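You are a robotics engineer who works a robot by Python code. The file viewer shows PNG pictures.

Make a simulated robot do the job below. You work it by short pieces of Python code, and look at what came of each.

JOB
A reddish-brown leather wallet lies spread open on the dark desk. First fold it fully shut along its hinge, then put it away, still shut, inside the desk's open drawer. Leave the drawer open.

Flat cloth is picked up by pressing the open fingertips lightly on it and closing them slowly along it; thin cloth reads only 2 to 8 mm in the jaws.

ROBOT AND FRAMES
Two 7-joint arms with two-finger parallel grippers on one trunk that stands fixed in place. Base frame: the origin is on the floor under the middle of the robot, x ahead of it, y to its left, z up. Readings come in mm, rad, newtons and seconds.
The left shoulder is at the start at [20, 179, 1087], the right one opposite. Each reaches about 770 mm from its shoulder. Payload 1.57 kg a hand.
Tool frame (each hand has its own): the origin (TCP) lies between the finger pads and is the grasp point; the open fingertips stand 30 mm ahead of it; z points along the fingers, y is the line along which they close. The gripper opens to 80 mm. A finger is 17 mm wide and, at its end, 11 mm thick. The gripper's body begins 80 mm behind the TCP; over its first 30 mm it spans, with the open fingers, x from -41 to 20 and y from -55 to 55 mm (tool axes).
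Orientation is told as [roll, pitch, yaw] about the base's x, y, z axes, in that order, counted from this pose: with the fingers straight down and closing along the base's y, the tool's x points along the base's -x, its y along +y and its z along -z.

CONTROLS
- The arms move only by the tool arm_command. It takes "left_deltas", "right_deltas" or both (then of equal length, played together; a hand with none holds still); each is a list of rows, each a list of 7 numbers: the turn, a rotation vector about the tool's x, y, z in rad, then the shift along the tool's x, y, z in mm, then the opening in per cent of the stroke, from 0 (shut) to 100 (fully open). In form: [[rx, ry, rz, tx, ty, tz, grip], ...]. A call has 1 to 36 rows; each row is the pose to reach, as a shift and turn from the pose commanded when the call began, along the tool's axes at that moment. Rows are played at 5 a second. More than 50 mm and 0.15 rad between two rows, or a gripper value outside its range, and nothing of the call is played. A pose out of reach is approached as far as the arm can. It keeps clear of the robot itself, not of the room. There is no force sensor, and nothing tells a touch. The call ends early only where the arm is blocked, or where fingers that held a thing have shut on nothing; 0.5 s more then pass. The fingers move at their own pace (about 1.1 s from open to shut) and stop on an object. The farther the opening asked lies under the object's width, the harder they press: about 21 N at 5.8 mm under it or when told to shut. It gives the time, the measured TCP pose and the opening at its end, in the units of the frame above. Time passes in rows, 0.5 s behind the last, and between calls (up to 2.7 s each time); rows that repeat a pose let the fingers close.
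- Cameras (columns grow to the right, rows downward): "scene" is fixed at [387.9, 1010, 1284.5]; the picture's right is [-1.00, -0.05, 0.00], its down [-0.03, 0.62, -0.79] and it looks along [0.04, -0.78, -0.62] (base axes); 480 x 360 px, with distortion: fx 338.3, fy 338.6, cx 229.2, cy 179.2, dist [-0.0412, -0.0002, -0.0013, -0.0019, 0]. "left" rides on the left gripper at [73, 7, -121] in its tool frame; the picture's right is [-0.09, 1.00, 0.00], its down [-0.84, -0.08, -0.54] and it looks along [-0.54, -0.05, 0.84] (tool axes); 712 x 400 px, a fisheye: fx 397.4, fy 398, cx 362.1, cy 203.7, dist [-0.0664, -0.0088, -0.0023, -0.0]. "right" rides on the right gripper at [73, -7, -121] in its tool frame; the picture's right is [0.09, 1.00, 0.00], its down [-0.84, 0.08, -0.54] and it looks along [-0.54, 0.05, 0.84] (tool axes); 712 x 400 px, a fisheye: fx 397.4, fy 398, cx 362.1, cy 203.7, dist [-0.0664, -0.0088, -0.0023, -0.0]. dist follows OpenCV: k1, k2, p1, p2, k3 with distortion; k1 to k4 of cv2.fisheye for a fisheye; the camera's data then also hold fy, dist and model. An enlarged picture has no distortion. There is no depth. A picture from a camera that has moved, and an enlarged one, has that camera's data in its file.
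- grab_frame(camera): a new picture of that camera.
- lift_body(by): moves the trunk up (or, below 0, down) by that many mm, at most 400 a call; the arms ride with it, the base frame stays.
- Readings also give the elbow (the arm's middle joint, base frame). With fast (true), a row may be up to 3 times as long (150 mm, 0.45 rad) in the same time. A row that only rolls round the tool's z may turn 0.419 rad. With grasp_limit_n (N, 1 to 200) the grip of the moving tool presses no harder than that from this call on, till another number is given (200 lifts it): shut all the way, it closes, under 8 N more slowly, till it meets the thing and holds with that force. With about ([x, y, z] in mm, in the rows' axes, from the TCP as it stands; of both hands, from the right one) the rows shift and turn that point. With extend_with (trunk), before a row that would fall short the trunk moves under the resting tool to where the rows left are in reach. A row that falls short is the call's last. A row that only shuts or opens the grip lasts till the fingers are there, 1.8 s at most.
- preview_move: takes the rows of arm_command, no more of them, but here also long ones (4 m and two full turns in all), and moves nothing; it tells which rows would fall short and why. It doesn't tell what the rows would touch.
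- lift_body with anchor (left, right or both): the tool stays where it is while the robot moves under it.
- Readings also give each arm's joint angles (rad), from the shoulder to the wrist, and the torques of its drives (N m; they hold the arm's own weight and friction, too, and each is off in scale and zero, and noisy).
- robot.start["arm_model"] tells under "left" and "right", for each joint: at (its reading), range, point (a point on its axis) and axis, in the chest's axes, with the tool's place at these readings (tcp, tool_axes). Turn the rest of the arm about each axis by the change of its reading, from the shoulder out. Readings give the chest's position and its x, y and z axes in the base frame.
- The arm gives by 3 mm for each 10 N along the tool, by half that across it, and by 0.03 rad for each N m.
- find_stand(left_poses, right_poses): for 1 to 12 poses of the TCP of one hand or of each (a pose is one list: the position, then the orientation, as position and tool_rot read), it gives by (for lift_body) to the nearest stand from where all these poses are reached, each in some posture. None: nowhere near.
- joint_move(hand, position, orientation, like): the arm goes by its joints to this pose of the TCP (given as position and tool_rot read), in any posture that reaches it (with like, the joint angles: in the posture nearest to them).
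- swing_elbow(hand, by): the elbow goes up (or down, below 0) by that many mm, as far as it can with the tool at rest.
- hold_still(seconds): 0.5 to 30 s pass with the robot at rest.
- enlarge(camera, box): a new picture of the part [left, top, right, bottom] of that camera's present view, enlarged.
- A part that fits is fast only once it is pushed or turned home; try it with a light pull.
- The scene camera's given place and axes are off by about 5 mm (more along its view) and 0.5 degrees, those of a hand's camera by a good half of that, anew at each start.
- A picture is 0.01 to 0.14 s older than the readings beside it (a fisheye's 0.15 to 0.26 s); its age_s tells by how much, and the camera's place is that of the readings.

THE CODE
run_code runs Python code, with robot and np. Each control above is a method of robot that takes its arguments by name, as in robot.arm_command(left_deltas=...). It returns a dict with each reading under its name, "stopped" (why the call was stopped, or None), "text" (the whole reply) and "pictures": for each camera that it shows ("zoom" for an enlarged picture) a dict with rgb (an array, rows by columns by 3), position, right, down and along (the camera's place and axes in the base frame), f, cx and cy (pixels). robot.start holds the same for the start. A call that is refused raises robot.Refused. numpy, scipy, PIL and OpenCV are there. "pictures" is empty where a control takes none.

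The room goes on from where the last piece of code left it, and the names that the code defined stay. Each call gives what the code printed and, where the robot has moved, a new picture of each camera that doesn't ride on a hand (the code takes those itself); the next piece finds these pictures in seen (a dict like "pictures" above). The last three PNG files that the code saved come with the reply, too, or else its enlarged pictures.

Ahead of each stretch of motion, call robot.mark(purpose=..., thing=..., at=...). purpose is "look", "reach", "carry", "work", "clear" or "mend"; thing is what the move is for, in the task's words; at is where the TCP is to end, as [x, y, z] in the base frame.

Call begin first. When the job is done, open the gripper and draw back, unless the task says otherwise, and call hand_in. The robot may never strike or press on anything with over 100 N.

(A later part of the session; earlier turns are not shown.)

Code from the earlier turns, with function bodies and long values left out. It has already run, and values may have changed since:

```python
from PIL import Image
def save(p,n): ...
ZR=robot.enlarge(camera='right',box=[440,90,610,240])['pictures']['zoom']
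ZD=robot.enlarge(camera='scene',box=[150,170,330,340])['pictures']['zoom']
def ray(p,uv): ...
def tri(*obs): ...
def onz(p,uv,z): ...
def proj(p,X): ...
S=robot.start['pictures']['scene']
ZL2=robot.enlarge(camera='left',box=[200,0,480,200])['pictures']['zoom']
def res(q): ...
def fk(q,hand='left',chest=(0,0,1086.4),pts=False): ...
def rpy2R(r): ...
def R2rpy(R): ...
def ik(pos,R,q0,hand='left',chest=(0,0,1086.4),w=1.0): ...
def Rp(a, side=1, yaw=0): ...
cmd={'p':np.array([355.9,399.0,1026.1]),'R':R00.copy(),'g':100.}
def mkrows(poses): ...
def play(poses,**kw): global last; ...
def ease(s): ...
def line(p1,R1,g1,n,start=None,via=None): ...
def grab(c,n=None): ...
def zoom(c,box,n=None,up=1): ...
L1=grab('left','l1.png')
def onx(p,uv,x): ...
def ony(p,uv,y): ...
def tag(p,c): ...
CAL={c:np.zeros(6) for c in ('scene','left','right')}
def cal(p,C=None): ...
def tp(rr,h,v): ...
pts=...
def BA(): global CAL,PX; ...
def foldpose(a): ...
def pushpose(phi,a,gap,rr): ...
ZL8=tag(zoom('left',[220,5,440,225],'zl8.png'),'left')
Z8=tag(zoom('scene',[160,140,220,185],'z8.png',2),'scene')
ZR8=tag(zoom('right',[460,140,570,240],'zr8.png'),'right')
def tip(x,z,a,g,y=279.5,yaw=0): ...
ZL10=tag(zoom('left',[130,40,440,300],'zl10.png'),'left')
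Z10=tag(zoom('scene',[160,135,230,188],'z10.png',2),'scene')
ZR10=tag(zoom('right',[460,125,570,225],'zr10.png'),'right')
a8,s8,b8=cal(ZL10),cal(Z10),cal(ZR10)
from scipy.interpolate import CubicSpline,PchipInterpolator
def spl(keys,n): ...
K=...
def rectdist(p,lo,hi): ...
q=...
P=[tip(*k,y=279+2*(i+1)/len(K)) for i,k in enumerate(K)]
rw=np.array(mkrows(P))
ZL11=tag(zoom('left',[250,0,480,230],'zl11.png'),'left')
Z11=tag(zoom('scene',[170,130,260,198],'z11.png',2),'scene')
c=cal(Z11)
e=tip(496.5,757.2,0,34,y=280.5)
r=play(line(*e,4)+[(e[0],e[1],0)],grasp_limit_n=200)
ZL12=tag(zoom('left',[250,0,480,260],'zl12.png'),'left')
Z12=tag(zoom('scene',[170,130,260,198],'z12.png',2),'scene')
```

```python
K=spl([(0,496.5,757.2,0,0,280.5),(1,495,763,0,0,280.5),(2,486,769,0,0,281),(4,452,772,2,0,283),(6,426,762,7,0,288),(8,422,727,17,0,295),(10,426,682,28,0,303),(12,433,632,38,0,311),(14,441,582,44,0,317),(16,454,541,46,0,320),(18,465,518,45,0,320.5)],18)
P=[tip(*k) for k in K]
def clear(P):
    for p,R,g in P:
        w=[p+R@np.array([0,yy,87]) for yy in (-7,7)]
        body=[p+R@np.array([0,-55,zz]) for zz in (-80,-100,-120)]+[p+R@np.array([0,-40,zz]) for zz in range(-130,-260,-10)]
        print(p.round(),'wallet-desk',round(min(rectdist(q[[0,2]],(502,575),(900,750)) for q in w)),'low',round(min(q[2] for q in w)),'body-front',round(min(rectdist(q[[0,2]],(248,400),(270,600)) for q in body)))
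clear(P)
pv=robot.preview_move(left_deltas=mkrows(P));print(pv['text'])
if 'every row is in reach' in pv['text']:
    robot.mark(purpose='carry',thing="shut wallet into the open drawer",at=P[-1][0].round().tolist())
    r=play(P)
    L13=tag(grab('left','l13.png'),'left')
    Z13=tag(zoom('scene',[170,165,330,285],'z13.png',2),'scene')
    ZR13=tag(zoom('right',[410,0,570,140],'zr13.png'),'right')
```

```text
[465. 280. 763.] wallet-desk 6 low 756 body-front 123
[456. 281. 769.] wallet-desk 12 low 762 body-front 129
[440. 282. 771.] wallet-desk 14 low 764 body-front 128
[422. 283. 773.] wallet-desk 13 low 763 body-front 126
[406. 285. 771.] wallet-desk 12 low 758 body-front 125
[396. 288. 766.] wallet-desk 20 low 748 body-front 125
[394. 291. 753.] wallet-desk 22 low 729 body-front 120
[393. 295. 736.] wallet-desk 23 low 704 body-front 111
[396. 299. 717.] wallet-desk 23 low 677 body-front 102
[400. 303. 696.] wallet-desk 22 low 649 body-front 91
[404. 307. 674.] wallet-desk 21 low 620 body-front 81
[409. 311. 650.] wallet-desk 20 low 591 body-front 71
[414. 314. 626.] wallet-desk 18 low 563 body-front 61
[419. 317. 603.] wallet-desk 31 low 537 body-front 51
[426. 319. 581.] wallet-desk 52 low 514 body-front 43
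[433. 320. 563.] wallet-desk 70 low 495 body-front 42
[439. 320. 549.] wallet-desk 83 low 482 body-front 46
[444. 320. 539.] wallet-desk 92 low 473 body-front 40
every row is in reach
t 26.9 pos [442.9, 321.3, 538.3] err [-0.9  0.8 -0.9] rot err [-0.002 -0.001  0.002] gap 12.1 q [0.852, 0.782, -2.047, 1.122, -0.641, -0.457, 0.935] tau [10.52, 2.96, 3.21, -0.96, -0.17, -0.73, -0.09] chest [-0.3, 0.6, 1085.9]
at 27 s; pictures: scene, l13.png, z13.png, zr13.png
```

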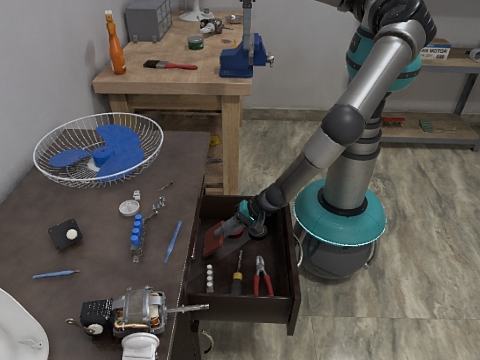

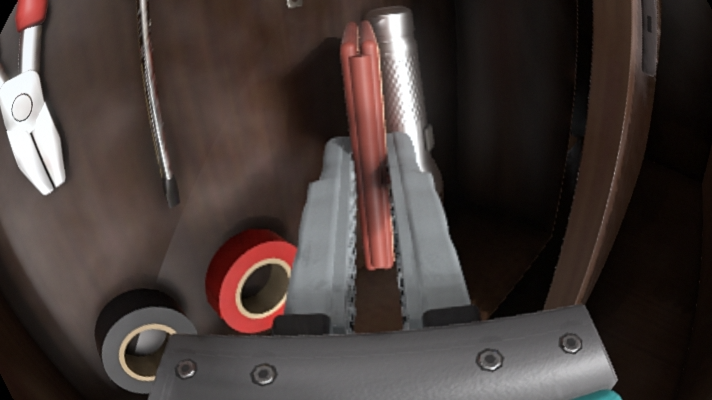

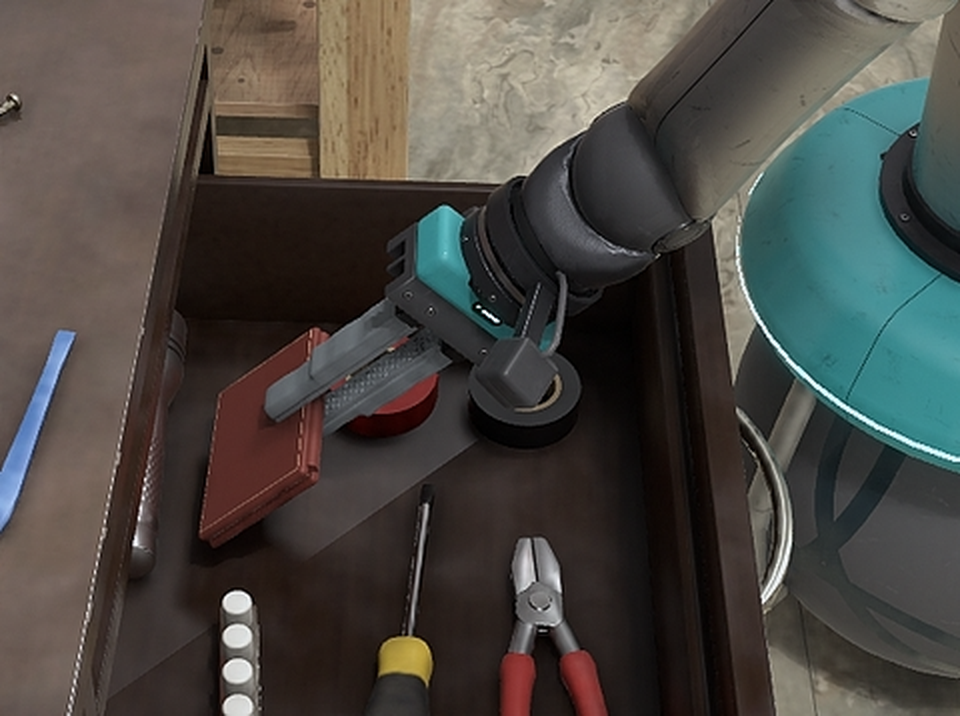

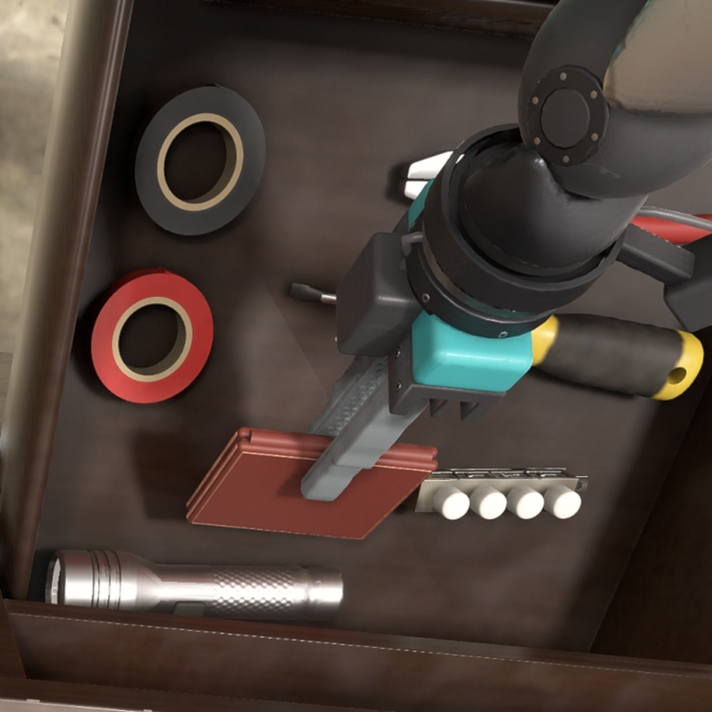

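```python
ZL14=tag(zoom('left',[130,170,320,340],'zl14.png'),'left')
ZL15=tag(zoom('left',[260,0,440,130],'zl15.png'),'left')
c=cal(L13)
print('sd tip',tri((c,(173,205)),(cal(ZL2),(304,263)),(cal(ZR13),(286,288)),(cal(Z13),(428/2,485/2))))
print('red',tri((c,(264,288)),(cal(ZL2),(221,314)),(cal(ZR13),(152,339))))
print('pliers tip',tri((c,(53,189)),(cal(ZL2),(343,181)),(cal(ZR13),(406,178)),(cal(Z13),(531/2,539/2))))
print('tab end',tri((c,(294,7)),(cal(ZL2),(415,374)),(cal(ZR),(266,126))))
print('wallet far +y',tri((cal(Z13),(200/2,537/2)),(cal(ZR13),(364,539)),(c,(365,23))),'model',tp(r,'left',[51,4,86]))
print('wallet far -y',tri((cal(Z13),(218/2,394/2)),(cal(ZR13),(187,522))),'model',tp(r,'left',[-47,5,86]))
```

```text
sd tip (array([393.2, 304.4, 453.5]), [3.4, 1.2, 0.4, 2.3])
red (array([422.2, 237.1, 464.1]), [1.7, 3.1, 1.8])
pliers tip (array([339.6, 344.5, 463.7]), [3.0, 2.5, 0.9, 0.9])
tab end (array([487.2, 382.5, 448.1]), [1.7, 2.3, 1.3])
wallet far +y (array([505.7, 370.2, 484.3]), [2.3, 1.8, 3.1]) model [506.48298793 372.29830723 480.25367104]
wallet far -y (array([507.1, 272.8, 486.7]), [0.6, 0.6]) model [507.36570492 274.30134583 481.15720172]
at 27 s; pictures: zl14.png, zl15.png
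```

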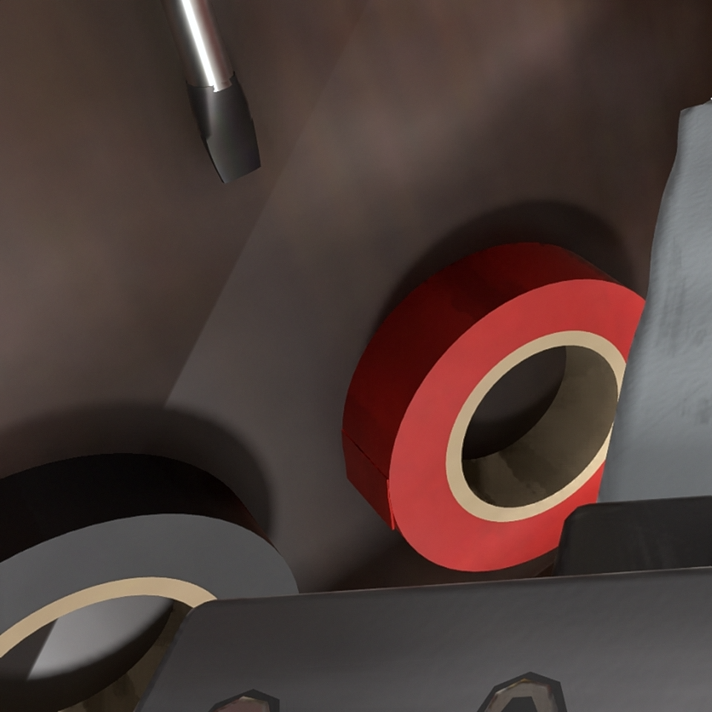

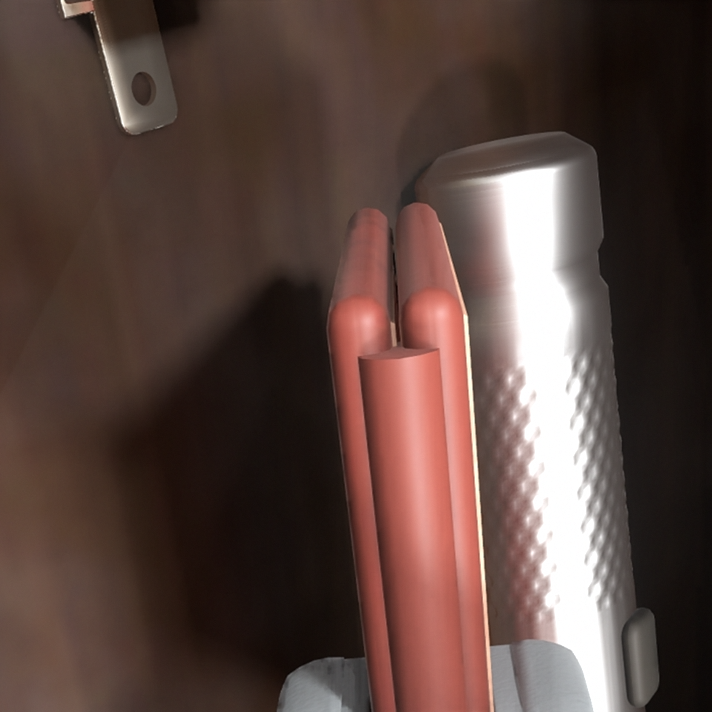

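```python
CAL0={k:v.copy() for k,v in CAL.items()}
pts['red']=[(ZD,(226,120)),(ZL2,(221,314)),(ZR13,(152,339)),(L1,(31,228)),(ZL14,(538,428))]
pts['sdtip']=[(Z13,(428/2,485/2)),(ZL2,(304,263)),(ZR13,(286,288)),(ZL14,(242,175))]
pts['tabhole']=[(ZL15,(143,89)),(ZL2,(421,373)),(ZR,(277,127))]
pts['s1']=[(ZL8,(113,183)),(Z8,(655/2,513/2)),(ZR8,(575,243))]
pts['s2']=[(ZL10,(36,210)),(Z10,(687/2,508/2)),(ZR10,(612,235))]
pts['s3']=[(ZL10,(230,635)),(Z10,(733/2,235/2)),(ZR10,(186,194))]
pts['cyl']=[(ZL15,(399,353)),(Z13,(312/2,474/2))]
pts['cyl0']=[(ZL12,(341,199)),(Z12,(449/2,462/2))]
BA()
print(ZL14['position'],L13['position'])
for n in ('red','sdtip','tabhole'):
    o=[(cal(p),uv) for p,uv in pts[n] if p['cam']=='left']; print(n,'left only',tri(*o))
    o=[(cal(p),uv) for p,uv in pts[n] if p is not ZL14 and p is not ZL15]; print(n,'without near',tri(*o))
print('wallet far -y',tri((cal(Z13),(218/2,394/2)),(cal(ZR13),(187,522))),'model',tp(r,'left',[-47,5,86]))
print('upper tip',tri((cal(Z13),(268/2,402/2)),(cal(ZR13),(320,499))),'model',tp(r,'left',[0,15,30]))
# tape height from its vertical seam
top=onz(cal(ZL14),(388,481),468);o,d=ray(cal(ZL14),(343,432));t=((top-o)[:2]@d[:2])/(d[:2]@d[:2]);print(top,(o+t*d).round(1))
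```

```text
scene [-3.1 -0.7 -4. ] [-0.18 -0.5  -0.01]
left [-3.9  0.8 -1.6] [-0.06  0.23  0.19]
right [-0.4 -2.2  0.7] [-0.17  0.02 -0.11]
flap+y (array([440. , 327.4, 760.7]), [0.2, 0.6, 0.4, 0.2, 0.2, 0.4])
flap-y (array([440.6, 230.2, 759.9]), [0.8, 0.3, 0.3, 0.9, 0.3])
far+y (array([592.1, 327.1, 755.1]), [0.6, 0.8, 0.4, 1.3])
hingeend (array([517.3, 323.9, 758.2]), [0.3, 0.3])
screw (array([573. , 360.6, 755. ]), [0.4, 0.7, 0.5])
red (array([421.5, 236.5, 466.6]), [0.2, 1.2, 1.1, 2.2, 2.2])
black (array([341.6, 241. , 468.9]), [0.5, 0.7, 0.5])
hub (array([771.5, 277.3, 787.9]), [0.0, 0.0])
sdtip (array([393.3, 304.4, 451.2]), [0.8, 0.5, 0.4, 1.2])
tabhole (array([486.3, 388. , 450.4]), [1.1, 1.4, 1.0])
s1 (array([503. , 327.2, 763.1]), [0.9, 0.5, 0.5])
s2 (array([478.2, 328.4, 763.4]), [1.2, 0.4, 0.9])
s3 (array([477.6, 234.6, 762.9]), [1.2, 0.5, 0.8])
cyl (array([449.9, 368.3, 532.6]), [0.0, 0.0])
cyl0 (array([474.3, 326. , 757.8]), [0.2, 0.2])
cost 33.60615199565831 2.8569672408147513
[362.2 394.2 629. ] [362.2 394.2 629. ]
red left only (array([422.9, 234.4, 463. ]), [0.6, 2.1, 1.6])
red without near (array([421.3, 236.6, 468.4]), [1.3, 0.8, 0.7, 1.3])
sdtip left only (array([394.2, 303.3, 446.4]), [0.2, 0.2])
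sdtip without near (array([393.1, 304. , 451.9]), [0.4, 0.1, 0.3])
tabhole left only (array([487.4, 387.6, 447.5]), [1.0, 1.0])
tabhole without near (array([485.5, 386.7, 455. ]), [0.3, 0.3])
wallet far -y (array([507.9, 273.2, 483.6]), [0.5, 0.5]) model [507.36570492 274.30134583 481.15720172]
upper tip (array([475.8, 321.7, 532. ]), [0.4, 0.4]) model [474.72616952 321.33599534 527.7125717 ]
[391.6 250.2 468. ] [391.7 250.2 450.2]
at 27 s; pictures: none, as the robot has not moved
```

```python
e=tip(472.5,491,45,0,y=321.5)
robot.mark(purpose='carry',thing="shut wallet into the open drawer",at=e[0].round().tolist())
r=play(line(*e,6))
ZL16=tag(zoom('left',[240,0,460,170],'zl16.png'),'left')
Z16=tag(zoom('scene',[185,215,265,275],'z16.png',2),'scene')
ZR16=tag(zoom('right',[410,10,550,130],'zr16.png'),'right')
```

```text
t 28.3 pos [451.7, 322.3, 514.2] err [0.4 0.8 2. ] rot err [ 0.    -0.006  0.003] gap 12.1 q [0.747, 0.672, -1.955, 0.885, -0.829, -0.38, 1.103] tau [9.01, 3.5, 2.38, -0.89, 0.02, -0.52, -0.04] chest [-0.4, 0.5, 1085.9]
at 28 s; pictures: scene, zl16.png, z16.png, zr16.png
```

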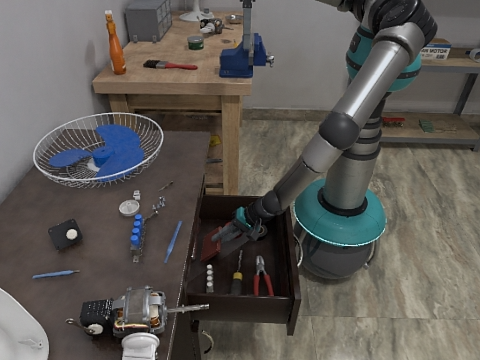

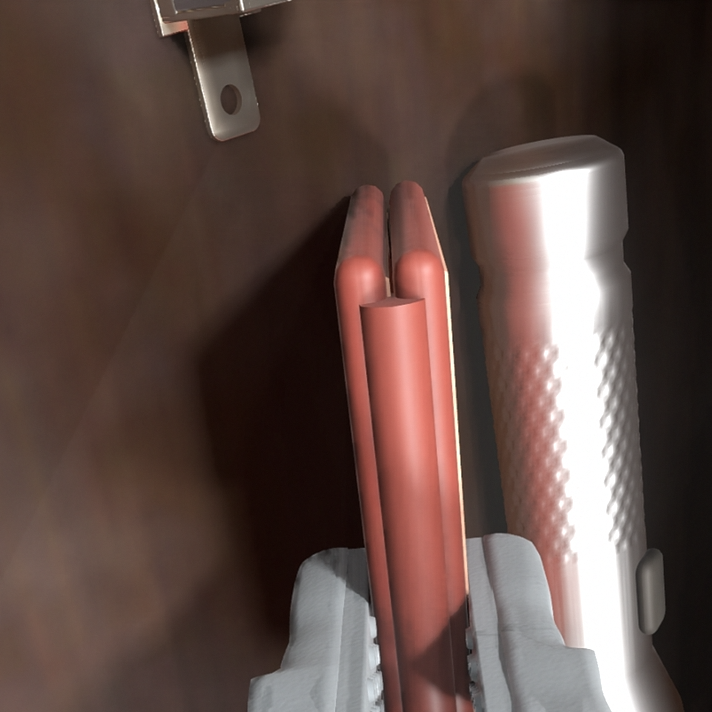

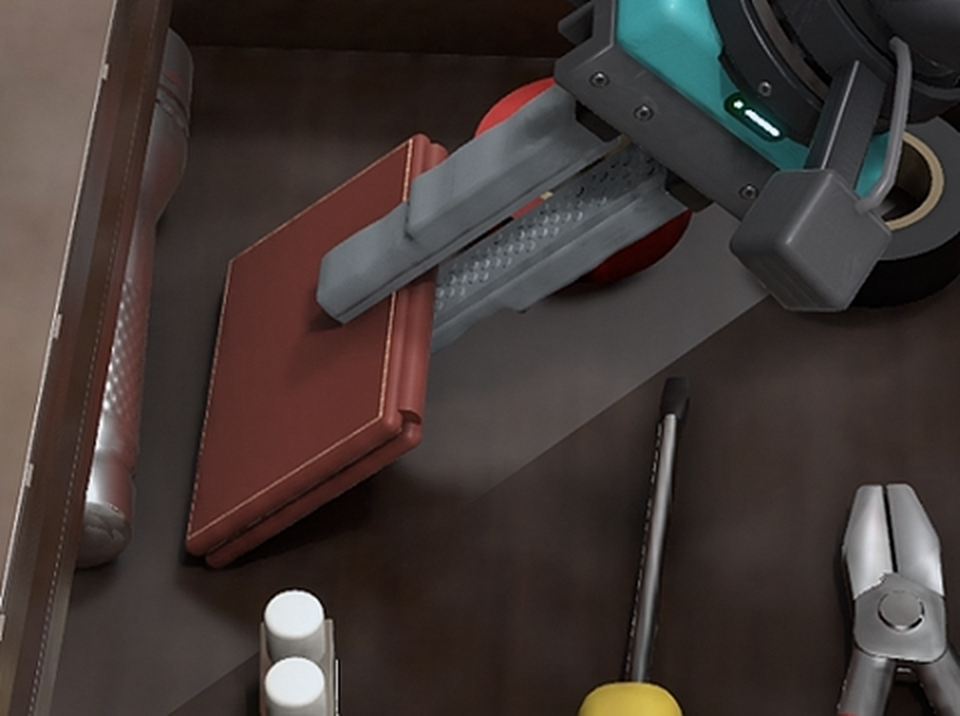

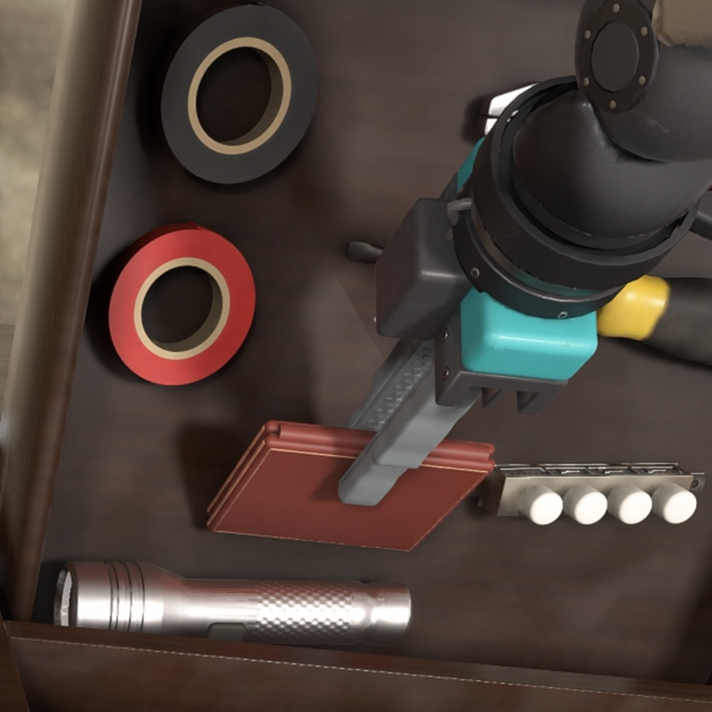

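```python
def low(x,z,a,gap,y=321.5):
    R=Rp(a);return (np.array([x,y,z])+gap/2*R[:,1]-30*R[:,2],R,gap/0.8)
K=spl([(0,463.3,481.8,45,26),(2,456,477,48,30),(4,447,470.5,51,32),(6,438.5,463,54,32),(8,432.5,459.3,56,32),(10,426,459,57,32),(12,418,460,57,32)],12)
P=[(cmd['p'].copy(),cmd['R'].copy(),26/0.8)]+[low(k[0],k[1],k[2],k[3])[:2]+(40,) for k in K]
for p,R,g in P:
    body=[p+R@np.array([0,-55,zz]) for zz in (-80,-100,-120)]+[p+R@np.array([0,-40,zz]) for zz in range(-130,-260,-10)]
    print(p.round(1),'corner',(p+R@np.array([0,-g*.4-11,30])).round(1),'body-front',round(min(rectdist(q[[0,2]],(248,400),(270,600)) for q in body)))
pv=robot.preview_move(left_deltas=mkrows(P));print(pv['text'])
if 'every row is in reach' in pv['text']:
    robot.mark(purpose='carry',thing="shut wallet (lay it flat on the drawer floor)",at=P[-1][0].round().tolist())
    r=play(P)
    L17=tag(grab('left','l17.png'),'left')
    Z17=tag(zoom('scene',[185,215,265,275],'z17.png',2),'scene')
    ZR17=tag(zoom('right',[410,10,550,130],'zr17.png'),'right')
```

```text
[451.3 321.5 512.2] corner [455.5 321.5 474. ] body-front 26
[449.5 321.5 511.1] corner [450.5 321.5 470.7] body-front 29
[447.1 321.5 509.3] corner [447.1 321.5 469. ] body-front 31
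[444.  321.5 506.9] corner [443.  321.5 466.6] body-front 32
[440.6 321.5 503.9] corner [438.5 321.5 463.6] body-front 32
[437.  321.5 500. ] corner [433.8 321.5 459.8] body-front 32
[433.8 321.5 496.7] corner [429.6 321.5 456.5] body-front 32
[431.4 321.5 494.4] corner [426.4 321.5 454.3] body-front 32
[429.  321.5 493.1] corner [423.4 321.5 453.1] body-front 32
[426.2 321.5 492.9] corner [420.2 321.5 453. ] body-front 32
[423.1 321.5 492.9] corner [416.8 321.5 453. ] body-front 30
[419.3 321.5 493.2] corner [413.  321.5 453.3] body-front 27
[415.1 321.5 493.9] corner [408.8 321.5 454. ] body-front 24
every row is in reach
t 31.5 pos [414.3, 321.4, 494.4] err [-0.8 -0.1  0.5] rot err [-0.002 -0.001  0.003] gap 32.1 q [0.864, 0.675, -2.183, 0.969, -0.436, -0.274, 0.894] tau [9.9, 3.34, 2.81, -1.73, -0.07, -0.49, -0.13] chest [-0.3, 0.6, 1085.9]
at 32 s; pictures: scene, l17.png, z17.png, zr17.png
```

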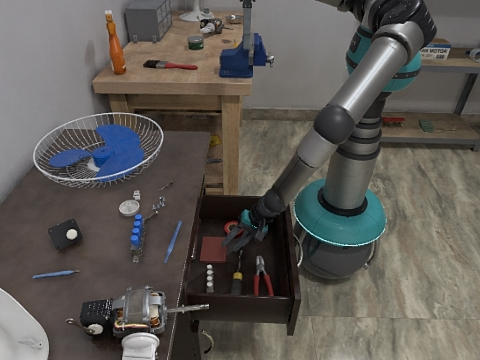

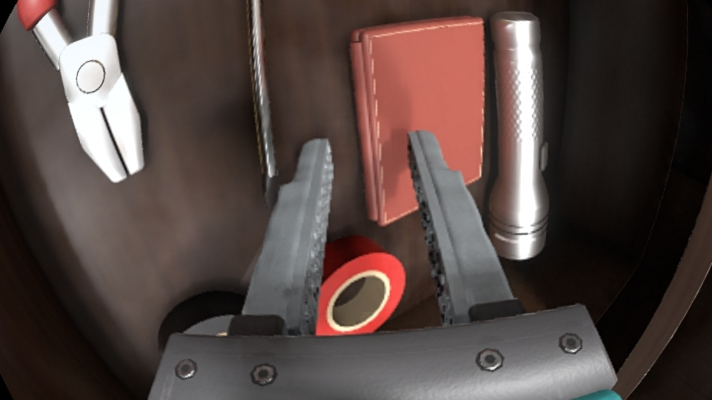

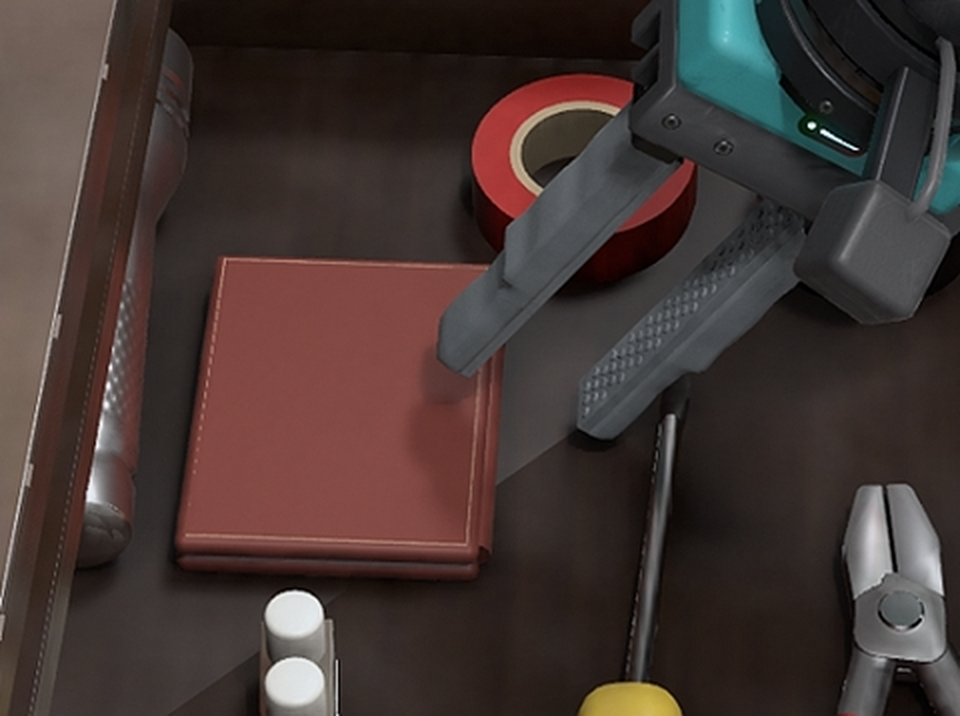

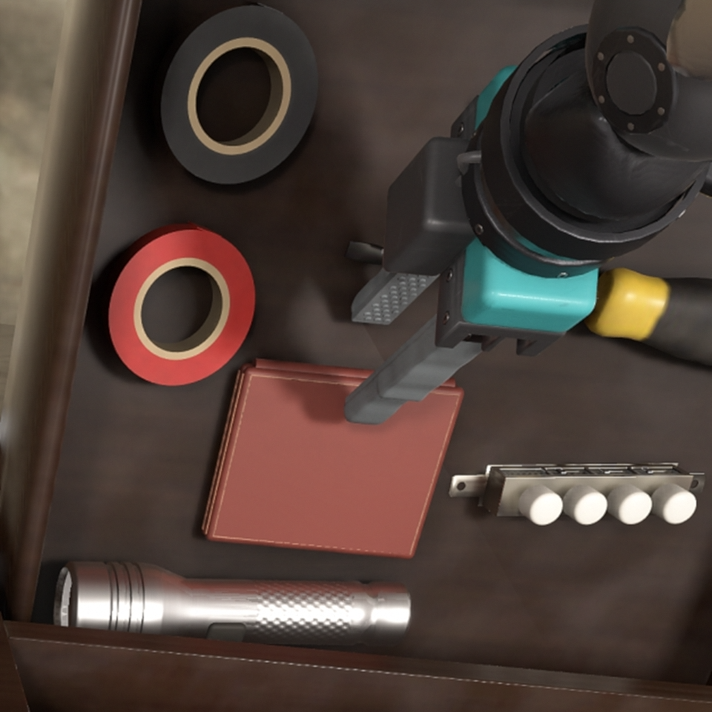

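```python
P=line([375,330,830],Rp(57),100,13,via=[413,322,660])
pv=robot.preview_move(left_deltas=mkrows(P));print(pv['text'])
if 'every row is in reach' in pv['text']:
    robot.mark(purpose='clear',thing="wallet and drawer",at=[375,330,830])
    r=play(P)
    zoom('scene',[150,170,330,340],'f1.png',2)
    zoom('right',[390,0,660,180],'f2.png')
    Sf=grab('scene')
    d=np.abs(Sf['rgb'].astype(int)-S['rgb'].astype(int)).clip(0,85).astype(np.uint8)*3
    Image.fromarray(np.hstack([S['rgb'],Sf['rgb'],d])).save('f3.png')
```

```text
every row is in reach
t 34.6 pos [373.7, 331.3, 829.4] err [-1.3  1.3 -0.6] rot err [ 0.005 -0.004  0.003] gap 77.8 q [1.665, 1.595, -1.984, 2.248, 0.908, -0.911, -0.682] tau [4.94, -2.01, 4.54, 0.46, -0.32, 0.63, -0.05] chest [-0.4, -0.4, 1086.0]
at 35 s; pictures: scene, f1.png, f2.png, f3.png
```

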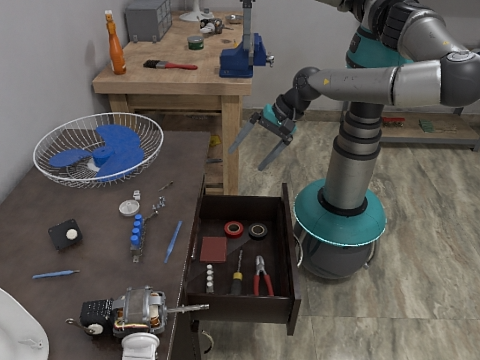

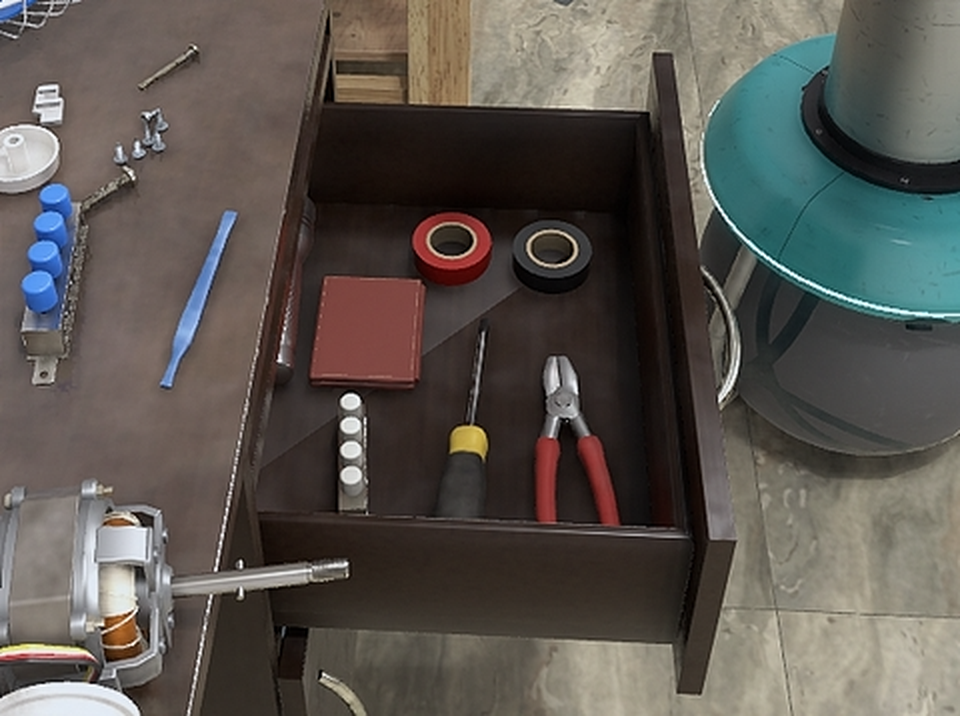

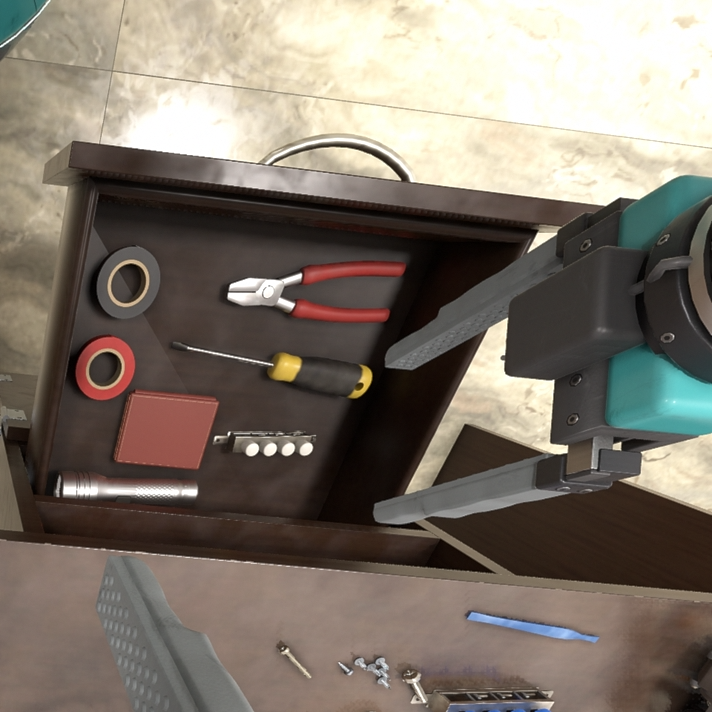

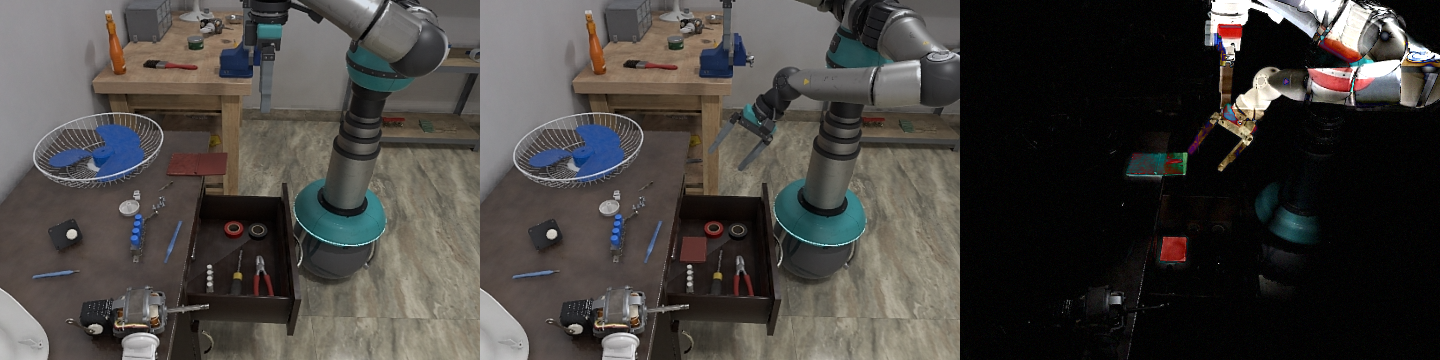

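Request:
hand_in()

```text
Handed in.
```

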